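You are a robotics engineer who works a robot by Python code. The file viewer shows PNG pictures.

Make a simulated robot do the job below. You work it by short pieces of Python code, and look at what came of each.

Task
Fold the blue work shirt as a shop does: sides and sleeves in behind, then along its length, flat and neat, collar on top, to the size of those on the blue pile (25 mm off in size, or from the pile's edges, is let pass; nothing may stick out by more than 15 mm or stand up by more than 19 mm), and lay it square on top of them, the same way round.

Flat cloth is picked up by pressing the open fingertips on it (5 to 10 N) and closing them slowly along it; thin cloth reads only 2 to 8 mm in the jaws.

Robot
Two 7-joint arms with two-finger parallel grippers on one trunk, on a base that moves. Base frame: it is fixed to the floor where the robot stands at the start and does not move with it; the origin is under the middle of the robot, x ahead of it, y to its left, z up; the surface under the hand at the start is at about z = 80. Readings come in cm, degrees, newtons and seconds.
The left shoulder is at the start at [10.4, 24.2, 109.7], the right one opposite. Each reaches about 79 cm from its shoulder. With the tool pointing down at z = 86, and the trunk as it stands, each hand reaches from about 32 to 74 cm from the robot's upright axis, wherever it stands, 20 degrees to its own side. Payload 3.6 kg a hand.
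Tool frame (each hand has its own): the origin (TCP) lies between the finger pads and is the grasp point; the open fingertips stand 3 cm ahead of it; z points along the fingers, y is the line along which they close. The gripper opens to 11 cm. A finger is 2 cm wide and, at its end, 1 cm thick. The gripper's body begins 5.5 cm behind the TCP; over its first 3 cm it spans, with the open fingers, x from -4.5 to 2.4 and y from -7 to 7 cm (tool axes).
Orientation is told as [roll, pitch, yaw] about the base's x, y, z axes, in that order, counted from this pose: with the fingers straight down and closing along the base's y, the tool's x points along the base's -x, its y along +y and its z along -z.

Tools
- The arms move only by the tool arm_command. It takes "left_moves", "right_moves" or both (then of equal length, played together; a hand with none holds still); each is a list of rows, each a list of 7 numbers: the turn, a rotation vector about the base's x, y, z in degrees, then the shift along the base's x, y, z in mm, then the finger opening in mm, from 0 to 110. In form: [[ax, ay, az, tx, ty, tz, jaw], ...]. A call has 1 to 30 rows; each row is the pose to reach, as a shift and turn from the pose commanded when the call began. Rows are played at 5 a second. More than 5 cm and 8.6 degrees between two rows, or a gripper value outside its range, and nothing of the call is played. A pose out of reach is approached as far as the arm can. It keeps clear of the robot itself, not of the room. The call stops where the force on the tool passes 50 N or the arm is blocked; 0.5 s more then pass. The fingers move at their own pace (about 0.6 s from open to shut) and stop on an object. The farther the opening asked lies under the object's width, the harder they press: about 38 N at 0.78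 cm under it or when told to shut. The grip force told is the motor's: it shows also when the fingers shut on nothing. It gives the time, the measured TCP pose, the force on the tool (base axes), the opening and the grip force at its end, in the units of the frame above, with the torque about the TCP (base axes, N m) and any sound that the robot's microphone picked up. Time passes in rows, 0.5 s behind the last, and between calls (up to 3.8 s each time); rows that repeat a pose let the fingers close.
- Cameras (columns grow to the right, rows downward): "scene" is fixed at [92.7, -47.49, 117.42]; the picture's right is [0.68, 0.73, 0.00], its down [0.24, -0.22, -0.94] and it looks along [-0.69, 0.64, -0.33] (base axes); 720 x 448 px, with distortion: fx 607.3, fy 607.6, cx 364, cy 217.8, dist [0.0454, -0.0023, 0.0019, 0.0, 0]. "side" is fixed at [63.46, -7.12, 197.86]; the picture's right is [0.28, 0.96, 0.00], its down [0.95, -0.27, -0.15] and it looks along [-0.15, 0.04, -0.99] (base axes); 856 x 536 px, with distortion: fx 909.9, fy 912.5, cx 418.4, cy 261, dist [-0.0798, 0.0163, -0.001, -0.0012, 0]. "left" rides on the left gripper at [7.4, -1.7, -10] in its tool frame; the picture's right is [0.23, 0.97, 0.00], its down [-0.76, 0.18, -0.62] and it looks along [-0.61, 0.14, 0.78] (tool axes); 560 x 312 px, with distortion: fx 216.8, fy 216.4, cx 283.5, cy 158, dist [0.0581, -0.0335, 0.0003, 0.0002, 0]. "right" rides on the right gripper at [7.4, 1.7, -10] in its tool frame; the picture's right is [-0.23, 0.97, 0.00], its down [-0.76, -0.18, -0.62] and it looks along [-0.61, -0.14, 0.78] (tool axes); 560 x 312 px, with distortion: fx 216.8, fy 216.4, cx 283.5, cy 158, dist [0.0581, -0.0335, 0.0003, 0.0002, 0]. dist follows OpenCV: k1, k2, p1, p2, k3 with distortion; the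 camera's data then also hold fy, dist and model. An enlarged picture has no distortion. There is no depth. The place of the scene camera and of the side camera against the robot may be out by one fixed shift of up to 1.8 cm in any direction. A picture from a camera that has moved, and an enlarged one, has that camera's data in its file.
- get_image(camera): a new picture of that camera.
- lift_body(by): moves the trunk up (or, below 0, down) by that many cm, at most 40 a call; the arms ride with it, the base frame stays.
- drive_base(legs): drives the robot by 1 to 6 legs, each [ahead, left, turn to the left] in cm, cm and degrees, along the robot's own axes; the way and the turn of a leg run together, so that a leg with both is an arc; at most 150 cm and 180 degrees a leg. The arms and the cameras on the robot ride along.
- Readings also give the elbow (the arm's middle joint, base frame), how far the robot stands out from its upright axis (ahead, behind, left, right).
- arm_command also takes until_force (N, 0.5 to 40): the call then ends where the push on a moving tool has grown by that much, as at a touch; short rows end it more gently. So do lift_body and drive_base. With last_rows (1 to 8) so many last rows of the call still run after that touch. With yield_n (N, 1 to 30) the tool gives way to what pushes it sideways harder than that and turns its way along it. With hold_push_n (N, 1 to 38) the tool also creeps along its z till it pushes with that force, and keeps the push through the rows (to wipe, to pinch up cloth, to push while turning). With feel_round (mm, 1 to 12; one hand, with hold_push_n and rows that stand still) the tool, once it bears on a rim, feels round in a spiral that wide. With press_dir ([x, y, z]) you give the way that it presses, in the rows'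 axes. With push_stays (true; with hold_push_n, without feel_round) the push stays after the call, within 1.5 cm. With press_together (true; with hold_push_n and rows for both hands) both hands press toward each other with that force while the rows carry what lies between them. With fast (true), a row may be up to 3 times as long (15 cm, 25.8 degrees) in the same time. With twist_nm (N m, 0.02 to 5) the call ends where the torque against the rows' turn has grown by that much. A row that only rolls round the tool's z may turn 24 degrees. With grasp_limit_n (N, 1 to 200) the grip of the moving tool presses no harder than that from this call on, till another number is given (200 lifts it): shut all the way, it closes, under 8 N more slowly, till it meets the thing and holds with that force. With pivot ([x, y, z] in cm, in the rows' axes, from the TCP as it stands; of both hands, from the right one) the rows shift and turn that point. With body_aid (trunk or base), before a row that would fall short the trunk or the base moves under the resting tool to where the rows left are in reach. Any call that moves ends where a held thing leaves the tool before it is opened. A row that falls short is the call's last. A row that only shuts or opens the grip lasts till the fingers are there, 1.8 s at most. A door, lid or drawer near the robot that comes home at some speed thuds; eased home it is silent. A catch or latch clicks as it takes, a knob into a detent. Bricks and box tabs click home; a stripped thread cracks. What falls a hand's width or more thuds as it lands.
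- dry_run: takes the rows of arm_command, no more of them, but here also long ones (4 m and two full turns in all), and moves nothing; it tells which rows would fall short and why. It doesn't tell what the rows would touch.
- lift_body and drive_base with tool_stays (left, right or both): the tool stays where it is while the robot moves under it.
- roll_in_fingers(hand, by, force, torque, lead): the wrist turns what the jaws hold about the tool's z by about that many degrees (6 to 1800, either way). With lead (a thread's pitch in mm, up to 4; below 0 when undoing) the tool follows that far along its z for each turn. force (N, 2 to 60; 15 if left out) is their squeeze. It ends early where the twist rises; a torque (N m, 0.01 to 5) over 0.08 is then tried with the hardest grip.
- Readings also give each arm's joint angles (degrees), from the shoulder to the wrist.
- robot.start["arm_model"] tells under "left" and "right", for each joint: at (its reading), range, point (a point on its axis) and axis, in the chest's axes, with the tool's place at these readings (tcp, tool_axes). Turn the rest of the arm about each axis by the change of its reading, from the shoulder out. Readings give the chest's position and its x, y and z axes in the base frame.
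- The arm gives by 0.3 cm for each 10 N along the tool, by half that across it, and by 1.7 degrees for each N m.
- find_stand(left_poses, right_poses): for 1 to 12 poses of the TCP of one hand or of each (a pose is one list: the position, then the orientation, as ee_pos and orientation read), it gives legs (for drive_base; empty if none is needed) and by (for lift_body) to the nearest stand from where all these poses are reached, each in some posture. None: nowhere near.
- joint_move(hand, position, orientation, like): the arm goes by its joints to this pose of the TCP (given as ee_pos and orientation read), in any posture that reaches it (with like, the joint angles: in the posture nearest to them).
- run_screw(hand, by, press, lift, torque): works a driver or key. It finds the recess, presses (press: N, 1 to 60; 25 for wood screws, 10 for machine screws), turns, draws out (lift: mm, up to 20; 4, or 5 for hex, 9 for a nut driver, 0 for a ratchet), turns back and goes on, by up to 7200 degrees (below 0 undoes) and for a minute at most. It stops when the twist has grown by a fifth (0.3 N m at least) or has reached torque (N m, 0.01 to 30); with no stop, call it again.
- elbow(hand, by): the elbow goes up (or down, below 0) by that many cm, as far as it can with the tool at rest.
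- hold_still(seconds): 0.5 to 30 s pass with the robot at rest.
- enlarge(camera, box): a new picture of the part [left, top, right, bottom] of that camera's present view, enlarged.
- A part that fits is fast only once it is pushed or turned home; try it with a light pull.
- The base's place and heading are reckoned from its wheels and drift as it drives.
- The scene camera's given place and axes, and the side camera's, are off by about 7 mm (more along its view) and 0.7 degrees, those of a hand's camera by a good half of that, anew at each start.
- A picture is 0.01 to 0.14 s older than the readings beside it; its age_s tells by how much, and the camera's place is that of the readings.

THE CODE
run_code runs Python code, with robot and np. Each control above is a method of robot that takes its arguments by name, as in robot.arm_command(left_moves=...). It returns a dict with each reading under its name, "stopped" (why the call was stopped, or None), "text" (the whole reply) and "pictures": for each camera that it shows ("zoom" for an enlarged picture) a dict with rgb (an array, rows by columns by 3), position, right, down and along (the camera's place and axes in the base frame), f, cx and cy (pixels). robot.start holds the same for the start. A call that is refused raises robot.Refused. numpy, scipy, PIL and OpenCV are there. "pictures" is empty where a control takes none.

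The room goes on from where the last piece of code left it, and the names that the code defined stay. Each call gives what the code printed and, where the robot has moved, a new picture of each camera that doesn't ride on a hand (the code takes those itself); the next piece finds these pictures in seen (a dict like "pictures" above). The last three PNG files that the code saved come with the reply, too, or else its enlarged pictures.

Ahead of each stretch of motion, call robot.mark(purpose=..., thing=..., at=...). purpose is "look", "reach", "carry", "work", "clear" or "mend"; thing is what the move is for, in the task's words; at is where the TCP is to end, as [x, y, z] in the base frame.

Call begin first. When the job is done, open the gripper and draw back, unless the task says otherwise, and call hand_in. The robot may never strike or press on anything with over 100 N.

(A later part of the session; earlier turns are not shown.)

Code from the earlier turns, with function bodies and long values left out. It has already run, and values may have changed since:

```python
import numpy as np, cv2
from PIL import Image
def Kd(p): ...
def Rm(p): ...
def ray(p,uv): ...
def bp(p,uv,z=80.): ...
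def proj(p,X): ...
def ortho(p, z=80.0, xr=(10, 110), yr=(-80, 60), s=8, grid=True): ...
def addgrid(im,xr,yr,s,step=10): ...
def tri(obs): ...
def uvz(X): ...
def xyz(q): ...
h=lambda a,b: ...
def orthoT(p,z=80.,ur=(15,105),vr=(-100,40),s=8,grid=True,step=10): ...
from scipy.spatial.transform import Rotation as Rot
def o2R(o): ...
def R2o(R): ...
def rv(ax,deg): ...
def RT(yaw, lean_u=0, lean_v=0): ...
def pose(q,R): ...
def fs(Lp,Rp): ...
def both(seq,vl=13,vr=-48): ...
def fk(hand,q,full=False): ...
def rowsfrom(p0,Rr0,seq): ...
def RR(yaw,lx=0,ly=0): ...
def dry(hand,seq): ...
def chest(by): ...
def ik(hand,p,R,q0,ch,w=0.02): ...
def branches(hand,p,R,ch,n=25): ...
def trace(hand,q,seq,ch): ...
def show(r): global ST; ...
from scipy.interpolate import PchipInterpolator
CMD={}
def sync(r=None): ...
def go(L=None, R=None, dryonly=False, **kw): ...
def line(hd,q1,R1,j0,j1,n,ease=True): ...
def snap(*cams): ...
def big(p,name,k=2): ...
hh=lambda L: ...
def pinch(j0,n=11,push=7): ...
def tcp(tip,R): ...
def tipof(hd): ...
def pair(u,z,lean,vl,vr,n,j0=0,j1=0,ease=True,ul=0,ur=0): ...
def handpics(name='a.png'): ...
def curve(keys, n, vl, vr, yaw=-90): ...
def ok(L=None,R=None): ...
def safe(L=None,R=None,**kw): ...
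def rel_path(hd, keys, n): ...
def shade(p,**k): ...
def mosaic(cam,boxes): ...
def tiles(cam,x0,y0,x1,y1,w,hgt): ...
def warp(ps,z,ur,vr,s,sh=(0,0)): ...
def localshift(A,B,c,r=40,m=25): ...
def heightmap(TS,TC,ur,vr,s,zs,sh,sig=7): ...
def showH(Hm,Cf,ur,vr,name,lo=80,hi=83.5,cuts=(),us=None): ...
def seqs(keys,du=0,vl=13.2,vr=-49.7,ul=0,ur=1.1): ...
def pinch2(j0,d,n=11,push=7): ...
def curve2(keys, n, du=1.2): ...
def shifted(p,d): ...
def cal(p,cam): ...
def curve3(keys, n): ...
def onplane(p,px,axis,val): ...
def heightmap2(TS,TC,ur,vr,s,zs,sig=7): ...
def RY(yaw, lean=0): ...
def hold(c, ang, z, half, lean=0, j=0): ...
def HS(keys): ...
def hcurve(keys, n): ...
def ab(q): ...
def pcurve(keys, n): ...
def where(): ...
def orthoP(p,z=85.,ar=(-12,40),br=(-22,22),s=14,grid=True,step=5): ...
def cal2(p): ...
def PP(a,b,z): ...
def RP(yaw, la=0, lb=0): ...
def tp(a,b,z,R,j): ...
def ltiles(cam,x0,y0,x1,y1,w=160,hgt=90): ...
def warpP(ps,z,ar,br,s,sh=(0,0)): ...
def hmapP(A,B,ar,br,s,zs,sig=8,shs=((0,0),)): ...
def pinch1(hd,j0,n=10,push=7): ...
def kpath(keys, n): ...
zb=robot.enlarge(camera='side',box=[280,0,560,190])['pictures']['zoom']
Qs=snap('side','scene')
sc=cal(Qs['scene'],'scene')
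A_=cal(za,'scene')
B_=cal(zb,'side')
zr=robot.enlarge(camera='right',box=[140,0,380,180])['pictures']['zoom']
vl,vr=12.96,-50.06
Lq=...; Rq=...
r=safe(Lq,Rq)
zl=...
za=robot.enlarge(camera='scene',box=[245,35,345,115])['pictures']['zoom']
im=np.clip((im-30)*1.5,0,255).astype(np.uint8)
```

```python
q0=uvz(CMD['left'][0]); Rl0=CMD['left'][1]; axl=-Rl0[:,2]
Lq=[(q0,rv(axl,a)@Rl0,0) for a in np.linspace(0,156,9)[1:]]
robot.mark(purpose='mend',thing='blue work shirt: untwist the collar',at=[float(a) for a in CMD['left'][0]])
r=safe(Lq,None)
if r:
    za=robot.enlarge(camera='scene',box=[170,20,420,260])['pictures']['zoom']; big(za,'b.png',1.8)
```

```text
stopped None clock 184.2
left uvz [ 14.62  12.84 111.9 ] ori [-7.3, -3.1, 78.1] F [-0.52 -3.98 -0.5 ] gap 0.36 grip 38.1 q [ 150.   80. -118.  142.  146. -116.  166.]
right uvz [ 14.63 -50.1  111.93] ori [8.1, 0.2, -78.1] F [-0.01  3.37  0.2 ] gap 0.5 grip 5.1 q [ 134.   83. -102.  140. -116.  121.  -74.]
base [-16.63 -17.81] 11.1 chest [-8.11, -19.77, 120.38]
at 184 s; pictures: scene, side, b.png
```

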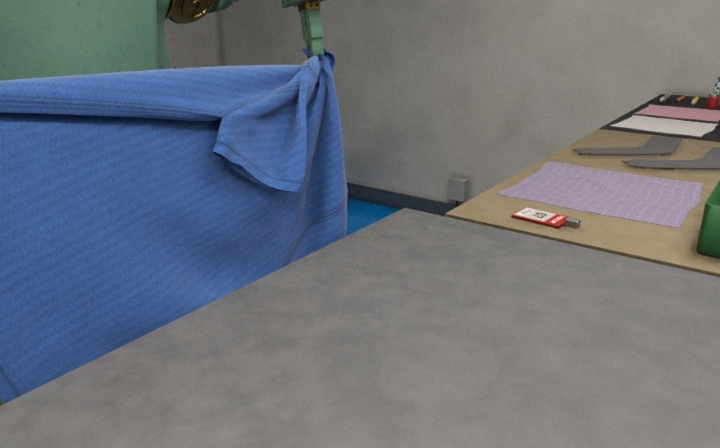

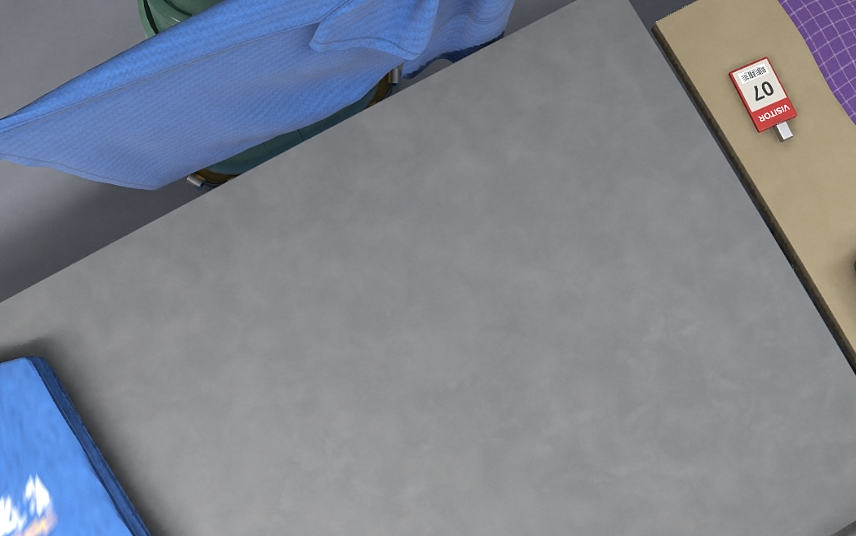

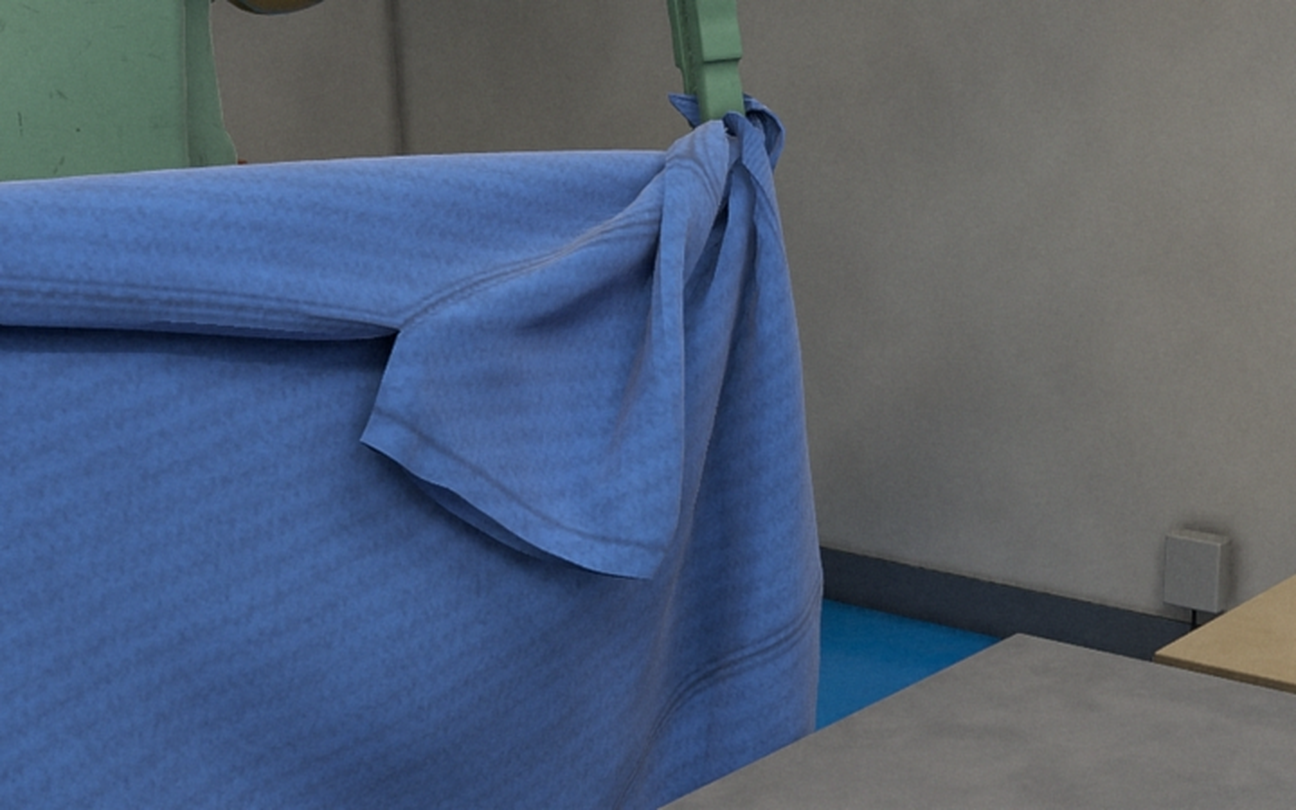

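```python
def tpath(keys,n):
    # keys: (t,u,v,z,yaw,lu,lv,jaw) fingertip path in the table frame
    k=np.array(keys,float); f=PchipInterpolator(k[:,0],k[:,1:],axis=0); out=[]
    for i in range(1,n+1):
        u,v,z,y,lu,lv,j=f(k[0,0]+(k[-1,0]-k[0,0])*i/n); R=RT(y,lu,lv); out.append((tcp((u,v,z),R),R,float(np.clip(j,0,110))))
    return out
print(R2o(RT(66,-8,0)),R2o(CMD['left'][1]))
for yy in [66,55,45]:
    Lq=tpath([(0,15,12.96,109,66,-8,0,0),(6,16,7,109,yy,-5,25,0),(8,16,6,109,yy,-5,28,0)],8)
    Rq=tpath([(0,15,-50.06,109,-90,-8,0,0),(6,16,-46,109,-90,-8,0,0),(8,16,-45.5,109,-90,-8,0,0)],8)
    t=ok(Lq,Rq); print(yy,t[:150])
    if t.startswith('every'): break
r=safe(Lq,Rq)
if r:
    za=robot.enlarge(camera='scene',box=[170,20,420,260])['pictures']['zoom']; big(za,'b.png',1.8)
```

```text
[-7.32 -3.25 78.01] [-7.32 -3.25 78.01]
66 every row is in reach
stopped None clock 188.4
left uvz [ 15.79   7.38 111.62] ori [-16.9, 23.3, 73.2] F [ 0.15 -0.24 -0.6 ] gap 0.36 grip 38.4 q [ 142.   86. -116.  138.  145.  -89.  144.]
right uvz [ 15.67 -45.6  111.9 ] ori [8.1, 0.0, -78.2] F [-0.24 -0.15  0.7 ] gap 0.5 grip 4.6 q [ 133.   72. -102.  140. -111.  114.  -60.]
base [-16.63 -17.81] 11.1 chest [-8.1, -19.76, 120.32]
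at 189 s; pictures: scene, side, b.png
```

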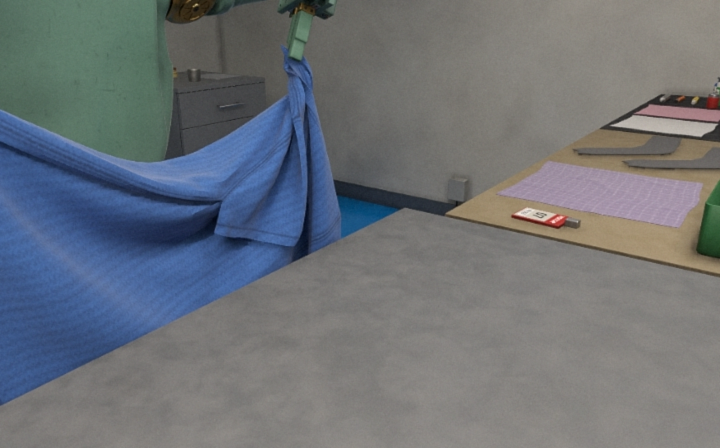

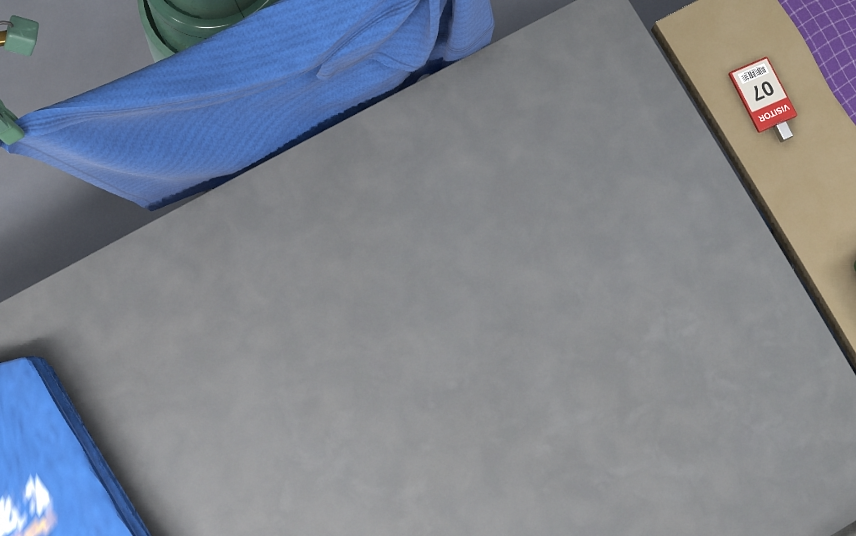

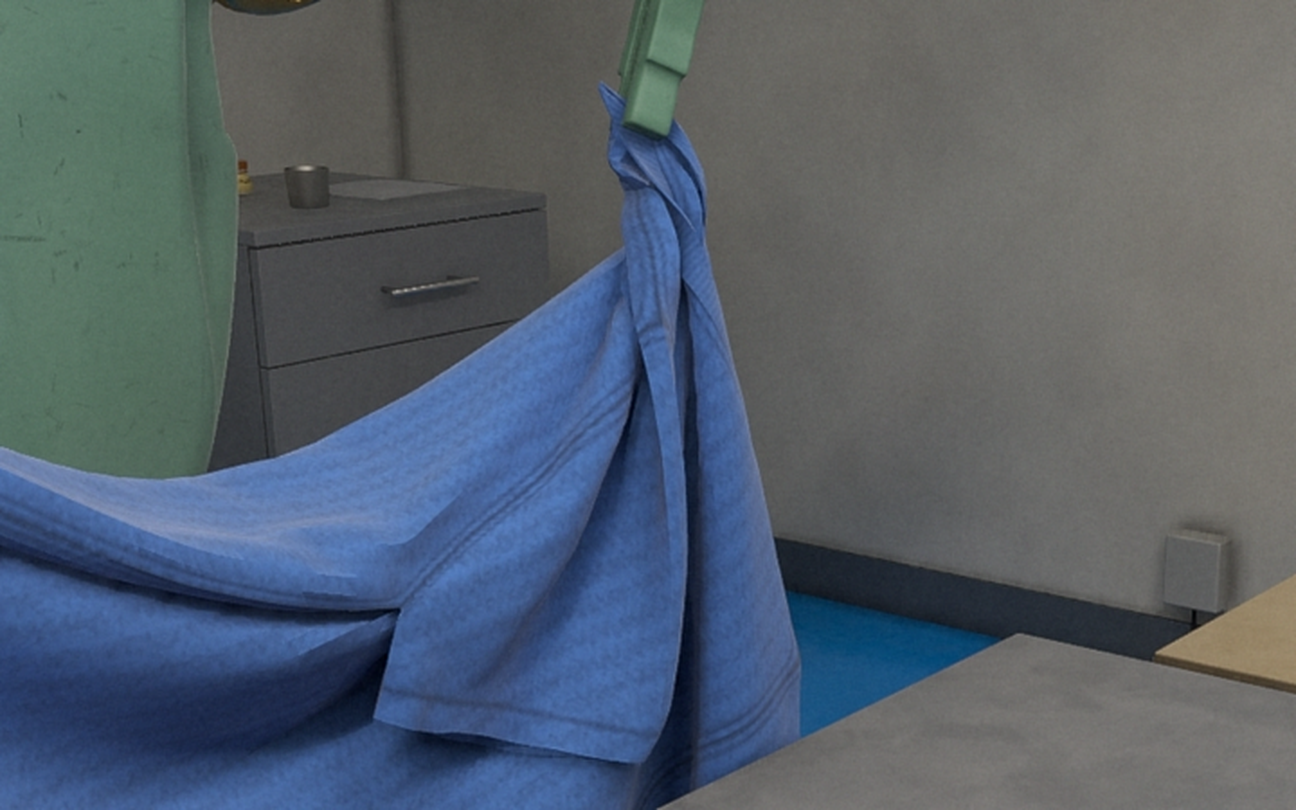

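```python
Lq=tpath([(0,16,6,109,66,-5,28,0),(3,16.5,8,109,86,-4,28,0),(9,17,14.2,109,88,-3,28,0)],9)
Rq=tpath([(0,16,-45.5,109,-90,-8,0,0),(3,16.3,-47,109,-90,-8,0,0),(9,17,-50.3,109,-90,-8,0,0)],9)
r=safe(Lq,Rq)
if r:
    za=robot.enlarge(camera='scene',box=[170,20,420,260])['pictures']['zoom']; big(za,'b.png',1.8)
    Q=handpics()
```

```text
Traceback (most recent call last):
  File "code75", line 4, in <module>
    r=safe(Lq,Rq)
  File "code23", line 6, in safe
    return go(L,R,**kw)
  File "code14", line 19, in go
    r=robot.arm_command(**a,**kw); show(r)
Refused: row 1 steps farther than a row can; nothing moved
at 189 s; pictures: scene, side
```

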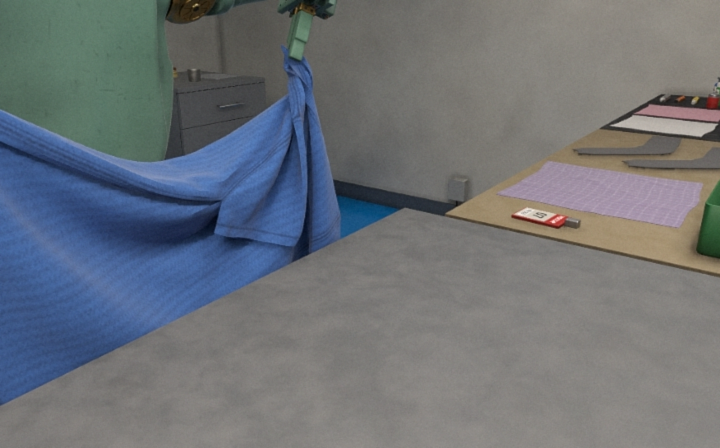

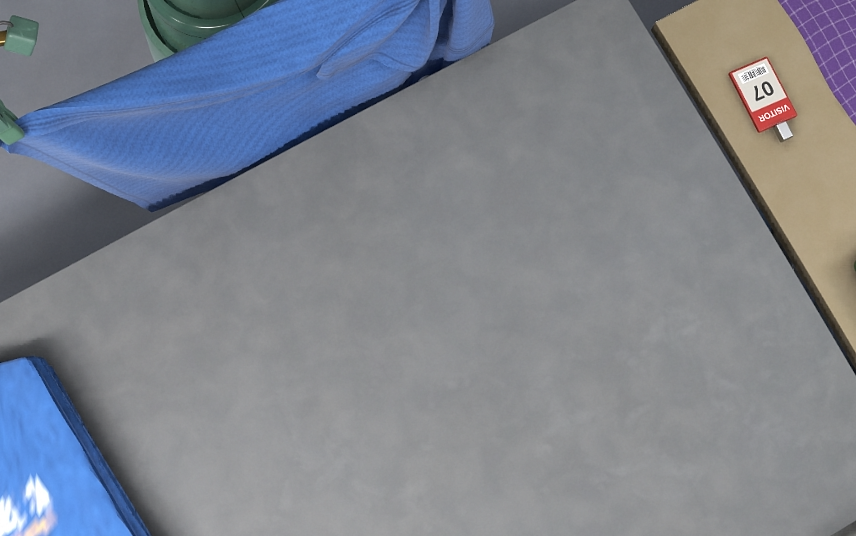

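```python
Lq=tpath([(0,16,6,109,66,-5,28,0),(4,16.5,8.5,109,84,-4,28,0),(10,17,14.2,109,88,-3,28,0)],10)
Rq=tpath([(0,16,-45.5,109,-90,-8,0,0),(4,16.3,-47,109,-90,-8,0,0),(10,17,-50.3,109,-90,-8,0,0)],10)
r=safe(Lq,Rq)
if r:
    za=robot.enlarge(camera='scene',box=[170,20,420,260])['pictures']['zoom']; big(za,'b.png',1.8)
    Q=handpics()
```

```text
stopped None clock 191.6
left uvz [ 16.95  15.56 111.55] ori [-4.3, 28.0, 98.1] F [-0.13 -3.55 -0.5 ] gap 0.36 grip 38.3 q [ 140.   94. -113.  126.  154. -106.  158.]
right uvz [ 16.65 -50.3  111.96] ori [8.1, 0.2, -78.2] F [-0.26  3.63  0.4 ] gap 0.5 grip 4.9 q [ 134.   80. -104.  136. -116.  119.  -75.]
base [-16.63 -17.81] 11.1 chest [-8.09, -19.75, 120.32]
at 193 s; pictures: scene, side, b.png, a.png
```

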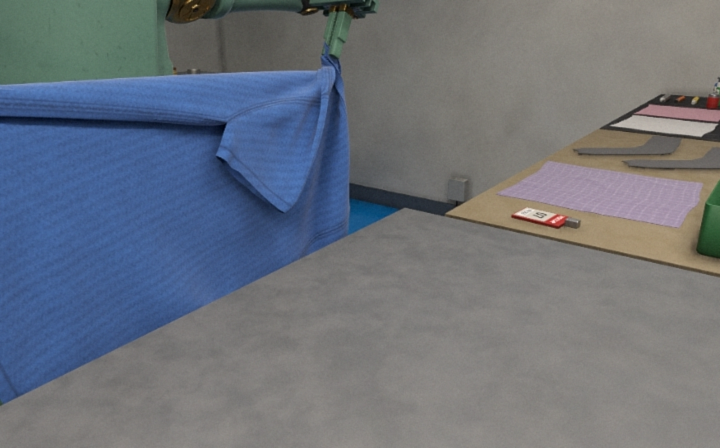

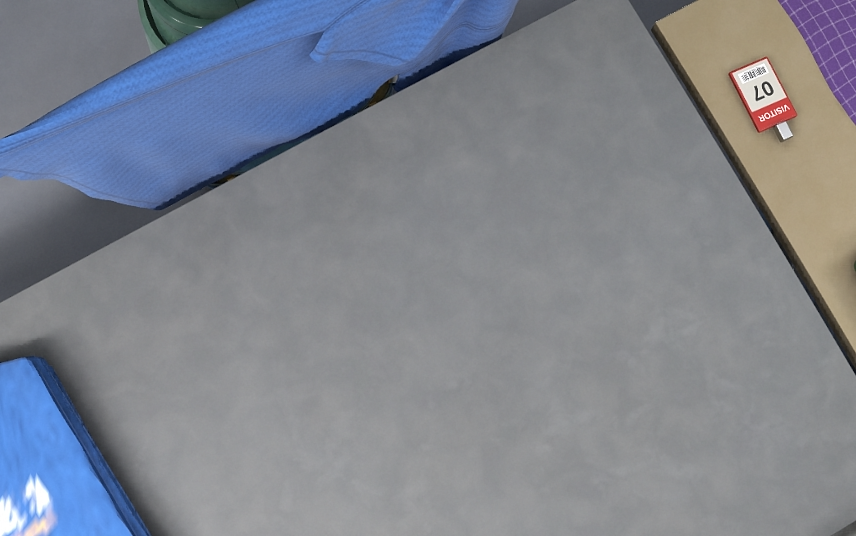

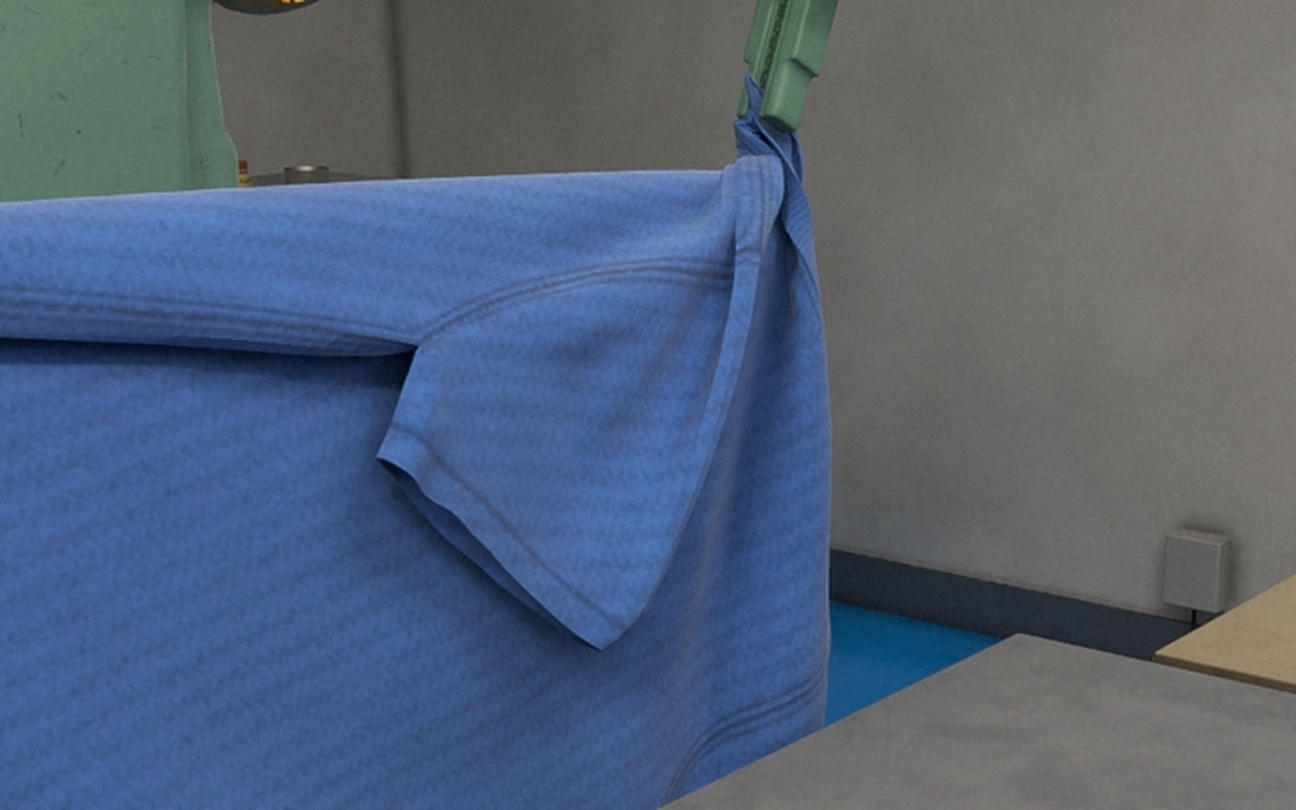

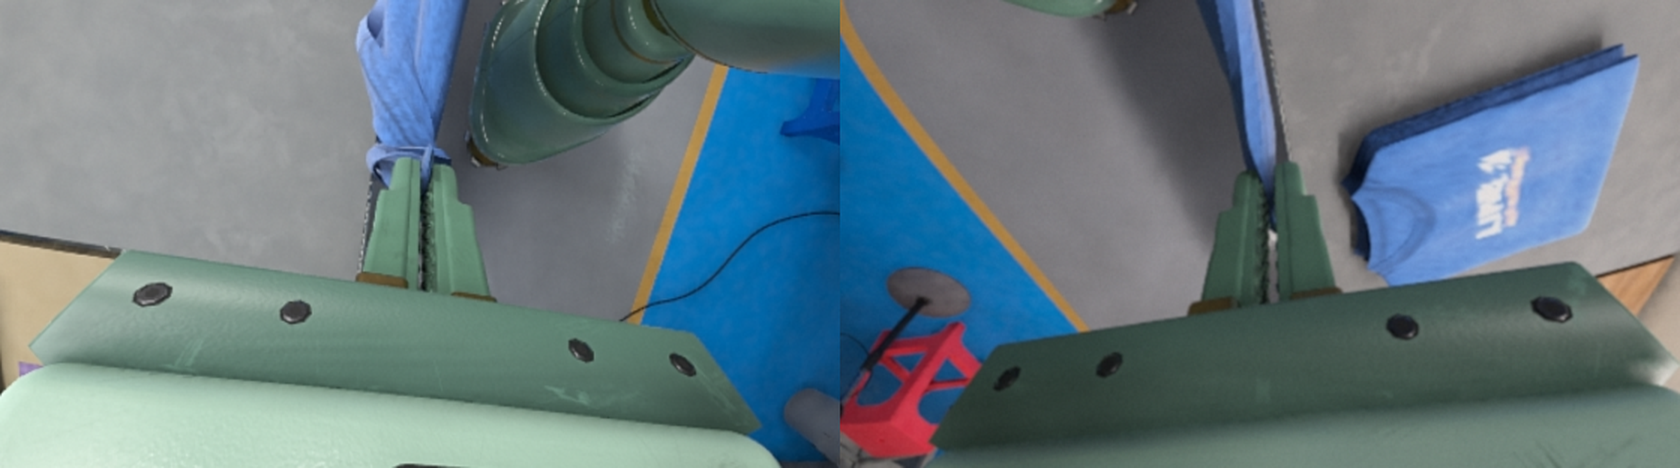

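```python
import inspect
where()
snap('scene','side')
```

```text
a,b,da,z,half [ -9.75  59.85  -6.   109.    32.25]
at 193 s; pictures: none, as the robot has not moved
```

```python
Q=snap('scene','side')
Image.fromarray(Q['scene']['rgb']).resize((1440,896),Image.LANCZOS).save('s1.png')
Image.fromarray(Q['side']['rgb']).resize((1284,804),Image.LANCZOS).save('s2.png')
H=handpics('s3.png')
print(ST.keys())
print(tipof('left'),tipof('right'))
```

```text
dict_keys(['stopped', 'text', 'clock', 'left_ee_pos', 'left_orientation', 'left_contact_force', 'left_wrist_torque', 'left_finger_gap', 'left_grip_force', 'left_joint angles', 'left_elbow', 'right_ee_pos', 'right_orientation', 'right_contact_force', 'right_wrist_torque', 'right_finger_gap', 'right_grip_force', 'right_joint angles', 'right_elbow', "left joints allow a turn about the tool's z of", "right joints allow a turn about the tool's z of", 'trunk travel left (down, up)', 'robot x, y, heading', 'stands out', 'chest position', 'chest axes', 'pictures'])
[ 17.   14.2 109. ] [ 17.  -50.3 109. ]
at 193 s; pictures: s1.png, s2.png, s3.png
```

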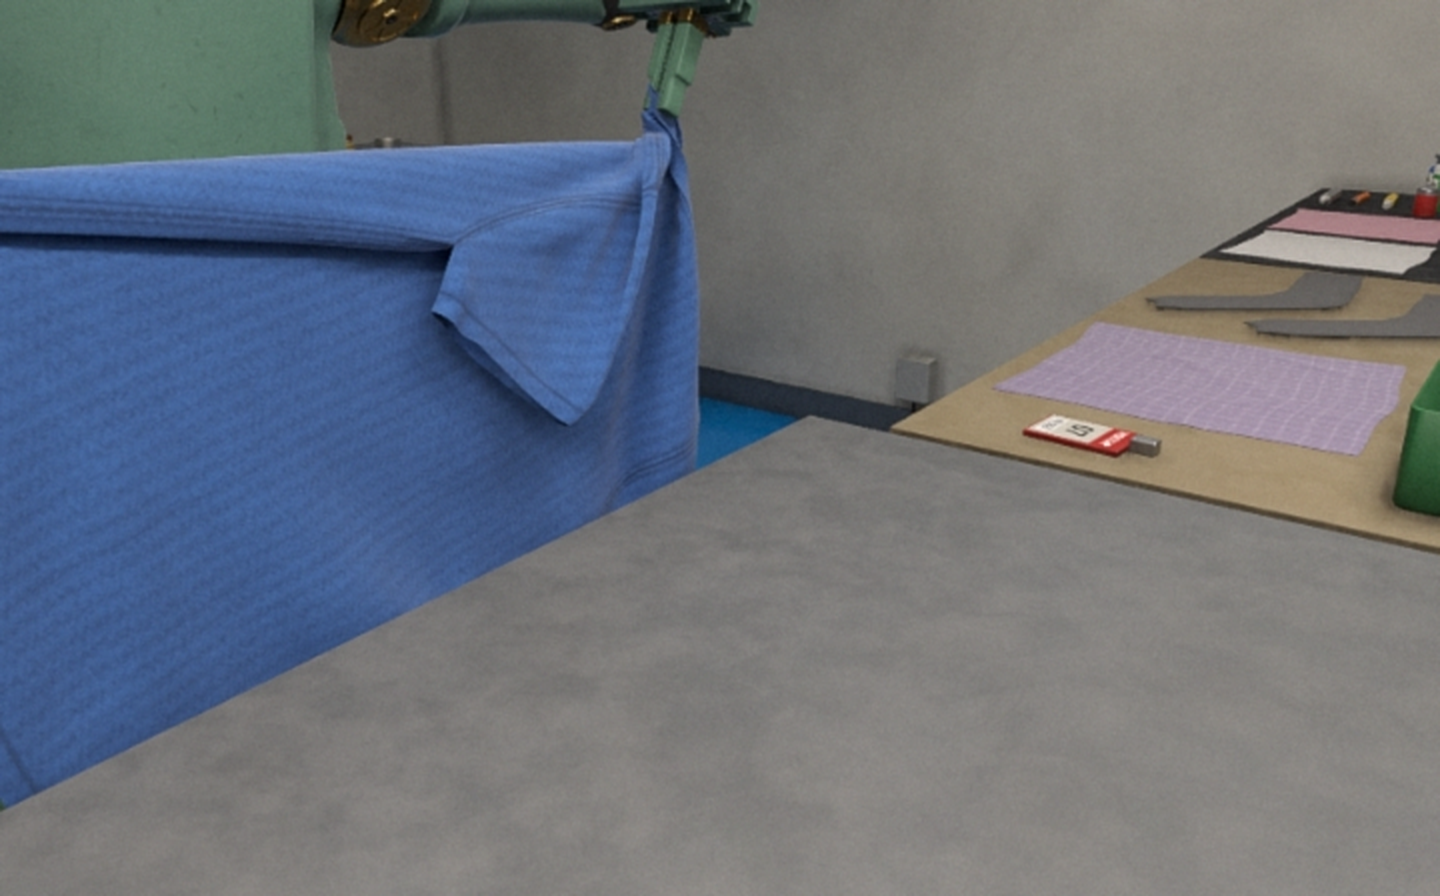

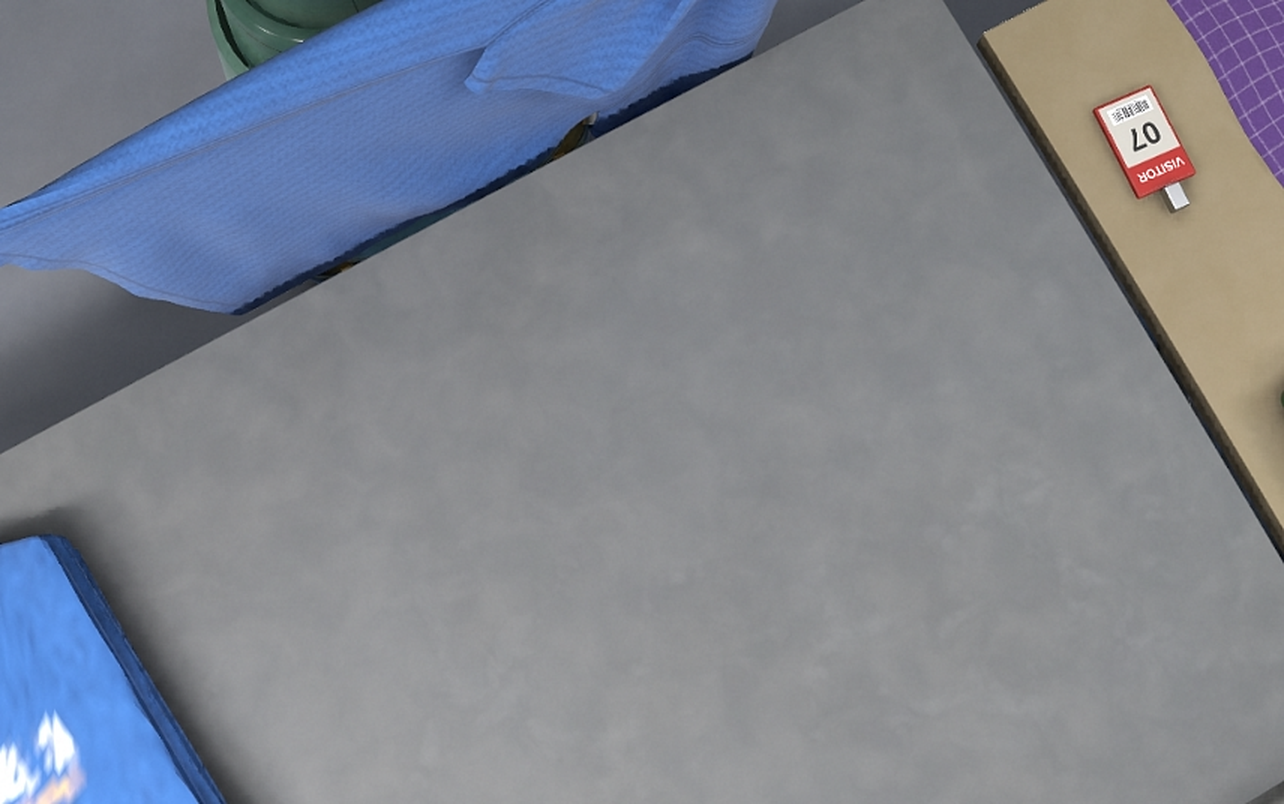

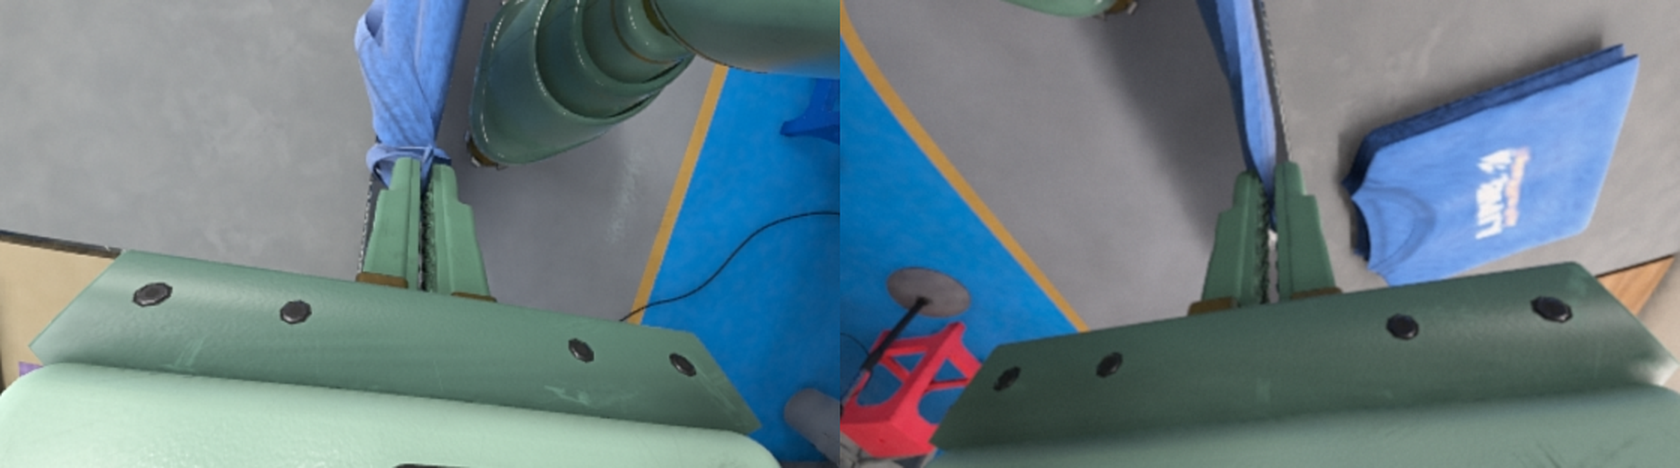

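```python
def two(kl,kr,n): return tpath(kl,n),tpath(kr,n)
def steps(L,R):
    o=[]
    for hd,seq in [('left',L),('right',R)]:
        if seq is None: continue
        p=uvz(CMD[hd][0]); Rm=CMD[hd][1]; md=0; ma=0
        for q,R_,j in seq:
            md=max(md,np.linalg.norm(np.array(q)-p)); ma=max(ma,np.degrees(Rot.from_matrix(R_@Rm.T).magnitude())); p=np.array(q); Rm=R_
        o.append((hd,round(md,2),round(ma,2)))
    return o
for D in [14,18]:
  for ue in [60,63]:
    u0=17+D
    kl=[(0,17,14.2,109,88,-3,28,0),(1,u0+(ue-u0)*.35-D,14.2,104,88,-8,25,0),(2,u0+(ue-u0)*.72-D,14.2,91.5,88,-12,20,0),(3,ue-D,14.2,81.6,88,-15,15,0)]
    kr=[(0,17,-50.3,109,-90,-8,0,0),(1,u0+(ue-u0)*.35-D,-50.3,104,-90,-10,0,0),(2,u0+(ue-u0)*.72-D,-50.3,91.5,-90,-12,0,0),(3,ue-D,-50.3,81.6,-90,-15,0,0)]
    L,R=two(kl,kr,16); print(D,ue,steps(L,R)); print(ok(L,R))
print(ST['stands out'],ST['trunk travel left (down, up)'])
```

```text
14 60 [('left', np.float64(3.35), np.float64(1.25)), ('right', np.float64(3.38), np.float64(0.64))]
every row is in reach
14 63 [('left', np.float64(3.49), np.float64(1.25)), ('right', np.float64(3.51), np.float64(0.64))]
every row is in reach
18 60 [('left', np.float64(3.19), np.float64(1.25)), ('right', np.float64(3.21), np.float64(0.64))]
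every row is in reach
18 63 [('left', np.float64(3.31), np.float64(1.25)), ('right', np.float64(3.34), np.float64(0.64))]
every row is in reach
[39.0, 30.0, 62.0, 61.0] [-31.7, 44.6]
at 193 s; pictures: scene, side
```

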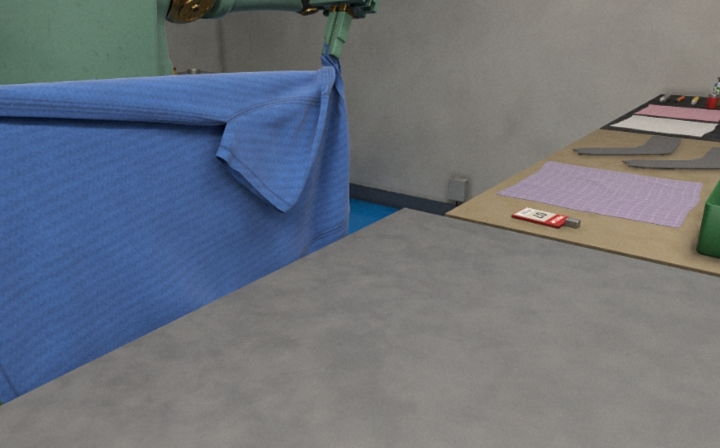

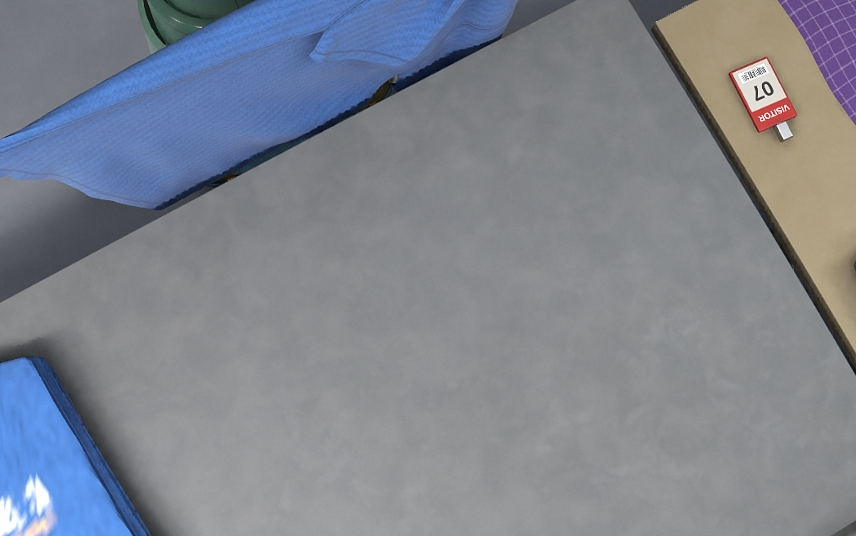

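```python
robot.mark(purpose='mend',thing='blue work shirt',at=[float(x) for x in xyz((31,-50.3,112))])
r=robot.drive_base(legs=[[14,0,0]]); show(r); sync(r)
print(tipof('left'),tipof('right'))
H=handpics('s3.png')
```

```text
stopped None clock 194.9
left uvz [ 31.17  15.43 111.6 ] ori [-4.3, 28.0, 98.1] F [-0.23 -3.53 -0.2 ] gap 0.36 grip 38.4 q [ 140.   94. -113.  126.  154. -107.  159.]
right uvz [ 30.85 -50.46 111.93] ori [8.1, 0.2, -78.2] F [-0.62  3.4   0.3 ] gap 0.5 grip 4.5 q [ 134.   80. -104.  136. -116.  119.  -75.]
base [ -2.47 -17.6 ] 11.2 chest [5.9, -16.96, 120.33]
[ 31.31  14.02 108.96] [ 31.28 -50.45 108.96]
at 195 s; pictures: scene, side, s3.png
```

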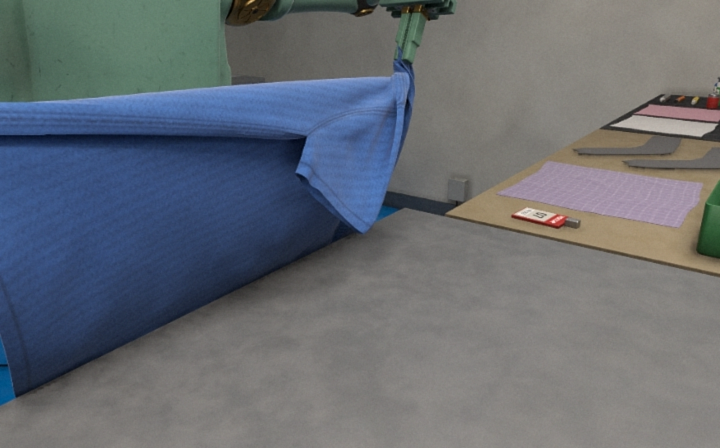

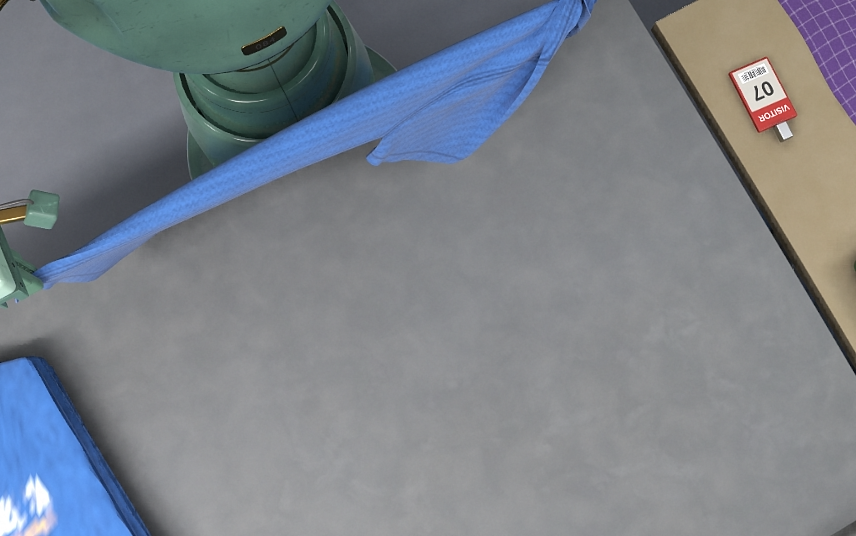

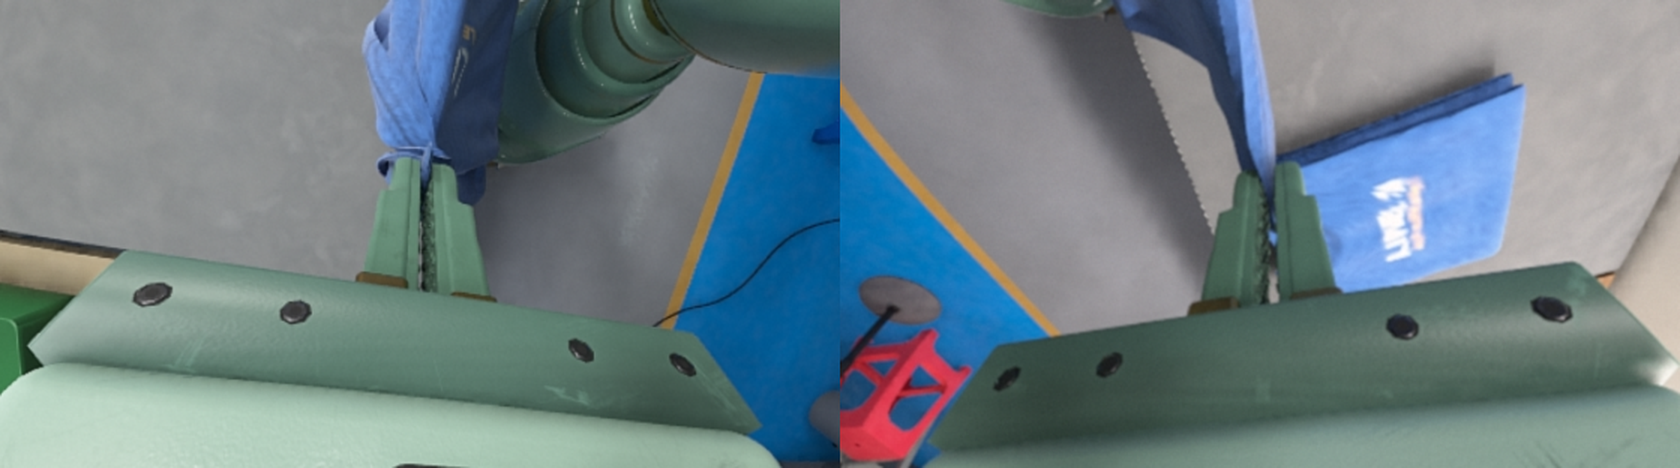

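```python
kl=[(0,31.3,14.02,109,88,-3,28,0),(1,43,14.1,104.5,88,-8,25,0),(2,55,14.2,92,88,-12,20,0),(3,62,14.2,82.2,88,-15,15,0)]
kr=[(0,31.3,-50.45,109,-90,-8,0,0),(1,43.5,-50.3,104.5,-90,-10,0,0),(2,55.5,-50.2,92,-90,-12,0,0),(3,62.5,-50.1,81.8,-90,-15,0,0)]
L,R=two(kl,kr,20); print(steps(L,R))
robot.mark(purpose='mend',thing='blue work shirt',at=[float(x) for x in xyz(R[-1][0])])
r=safe(L,R)
H=handpics('s3.png')
```

```text
[('left', np.float64(2.85), np.float64(1.08)), ('right', np.float64(2.86), np.float64(0.52))]
stopped None clock 200.5
left uvz [61.36 14.93 85.06] ori [-15.6, 13.9, 95.8] F [-0.79 -2.8   2.3 ] gap 0.36 grip 38.5 q [  89.   38. -113.   52.  133.  -55.  105.]
right uvz [ 61.78 -50.12  84.68] ori [15.0, 0.1, -78.3] F [-0.31  2.41  1.6 ] gap 0.5 grip 4.6 q [  85.   33. -102.   54. -111.   64.  -83.]
base [ -2.47 -17.6 ] 11.2 chest [5.95, -16.99, 120.36]
at 200 s; pictures: scene, side, s3.png
```

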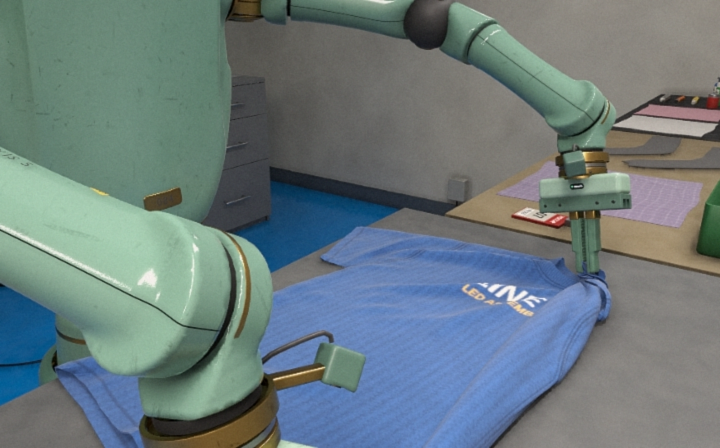

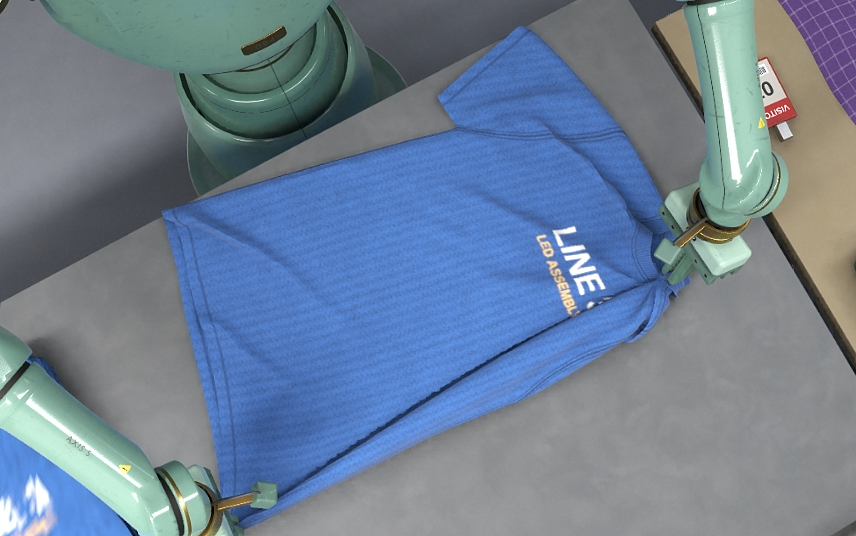

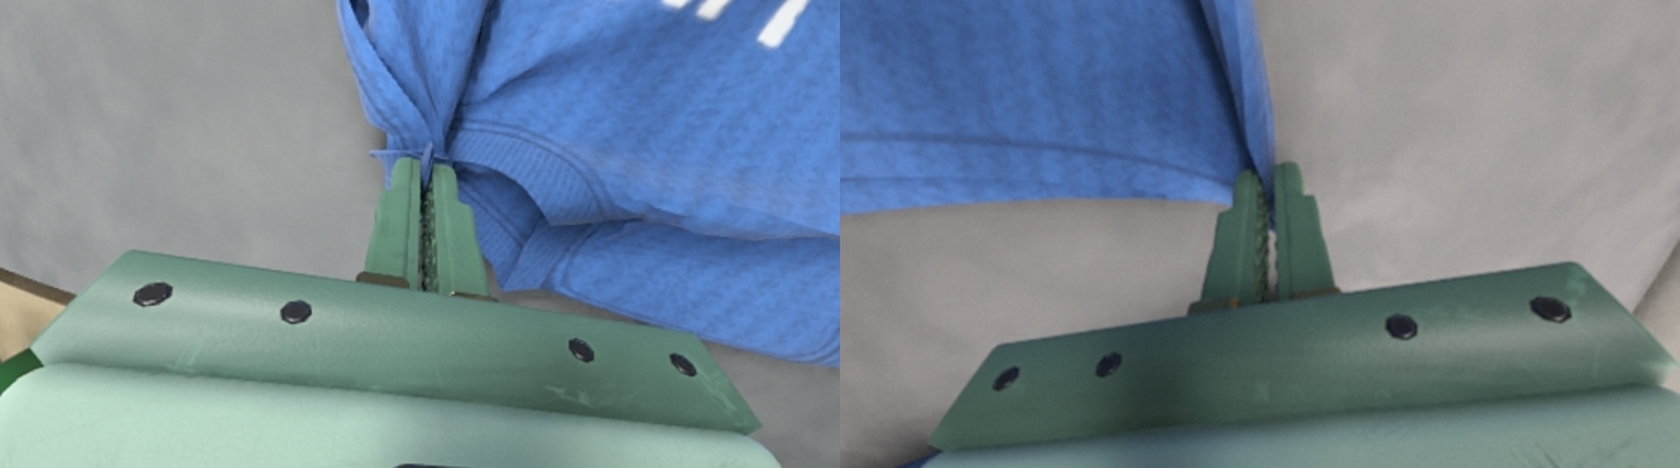

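```python
p=cal(seen['side'],'side')
Image.fromarray(orthoT(p,80.5,(10,80),(-65,30),12,step=5)).save('o1.png')
big(H['left'],'o2.png',2.5)
```

```text
at 200 s; pictures: o1.png, o2.png
```

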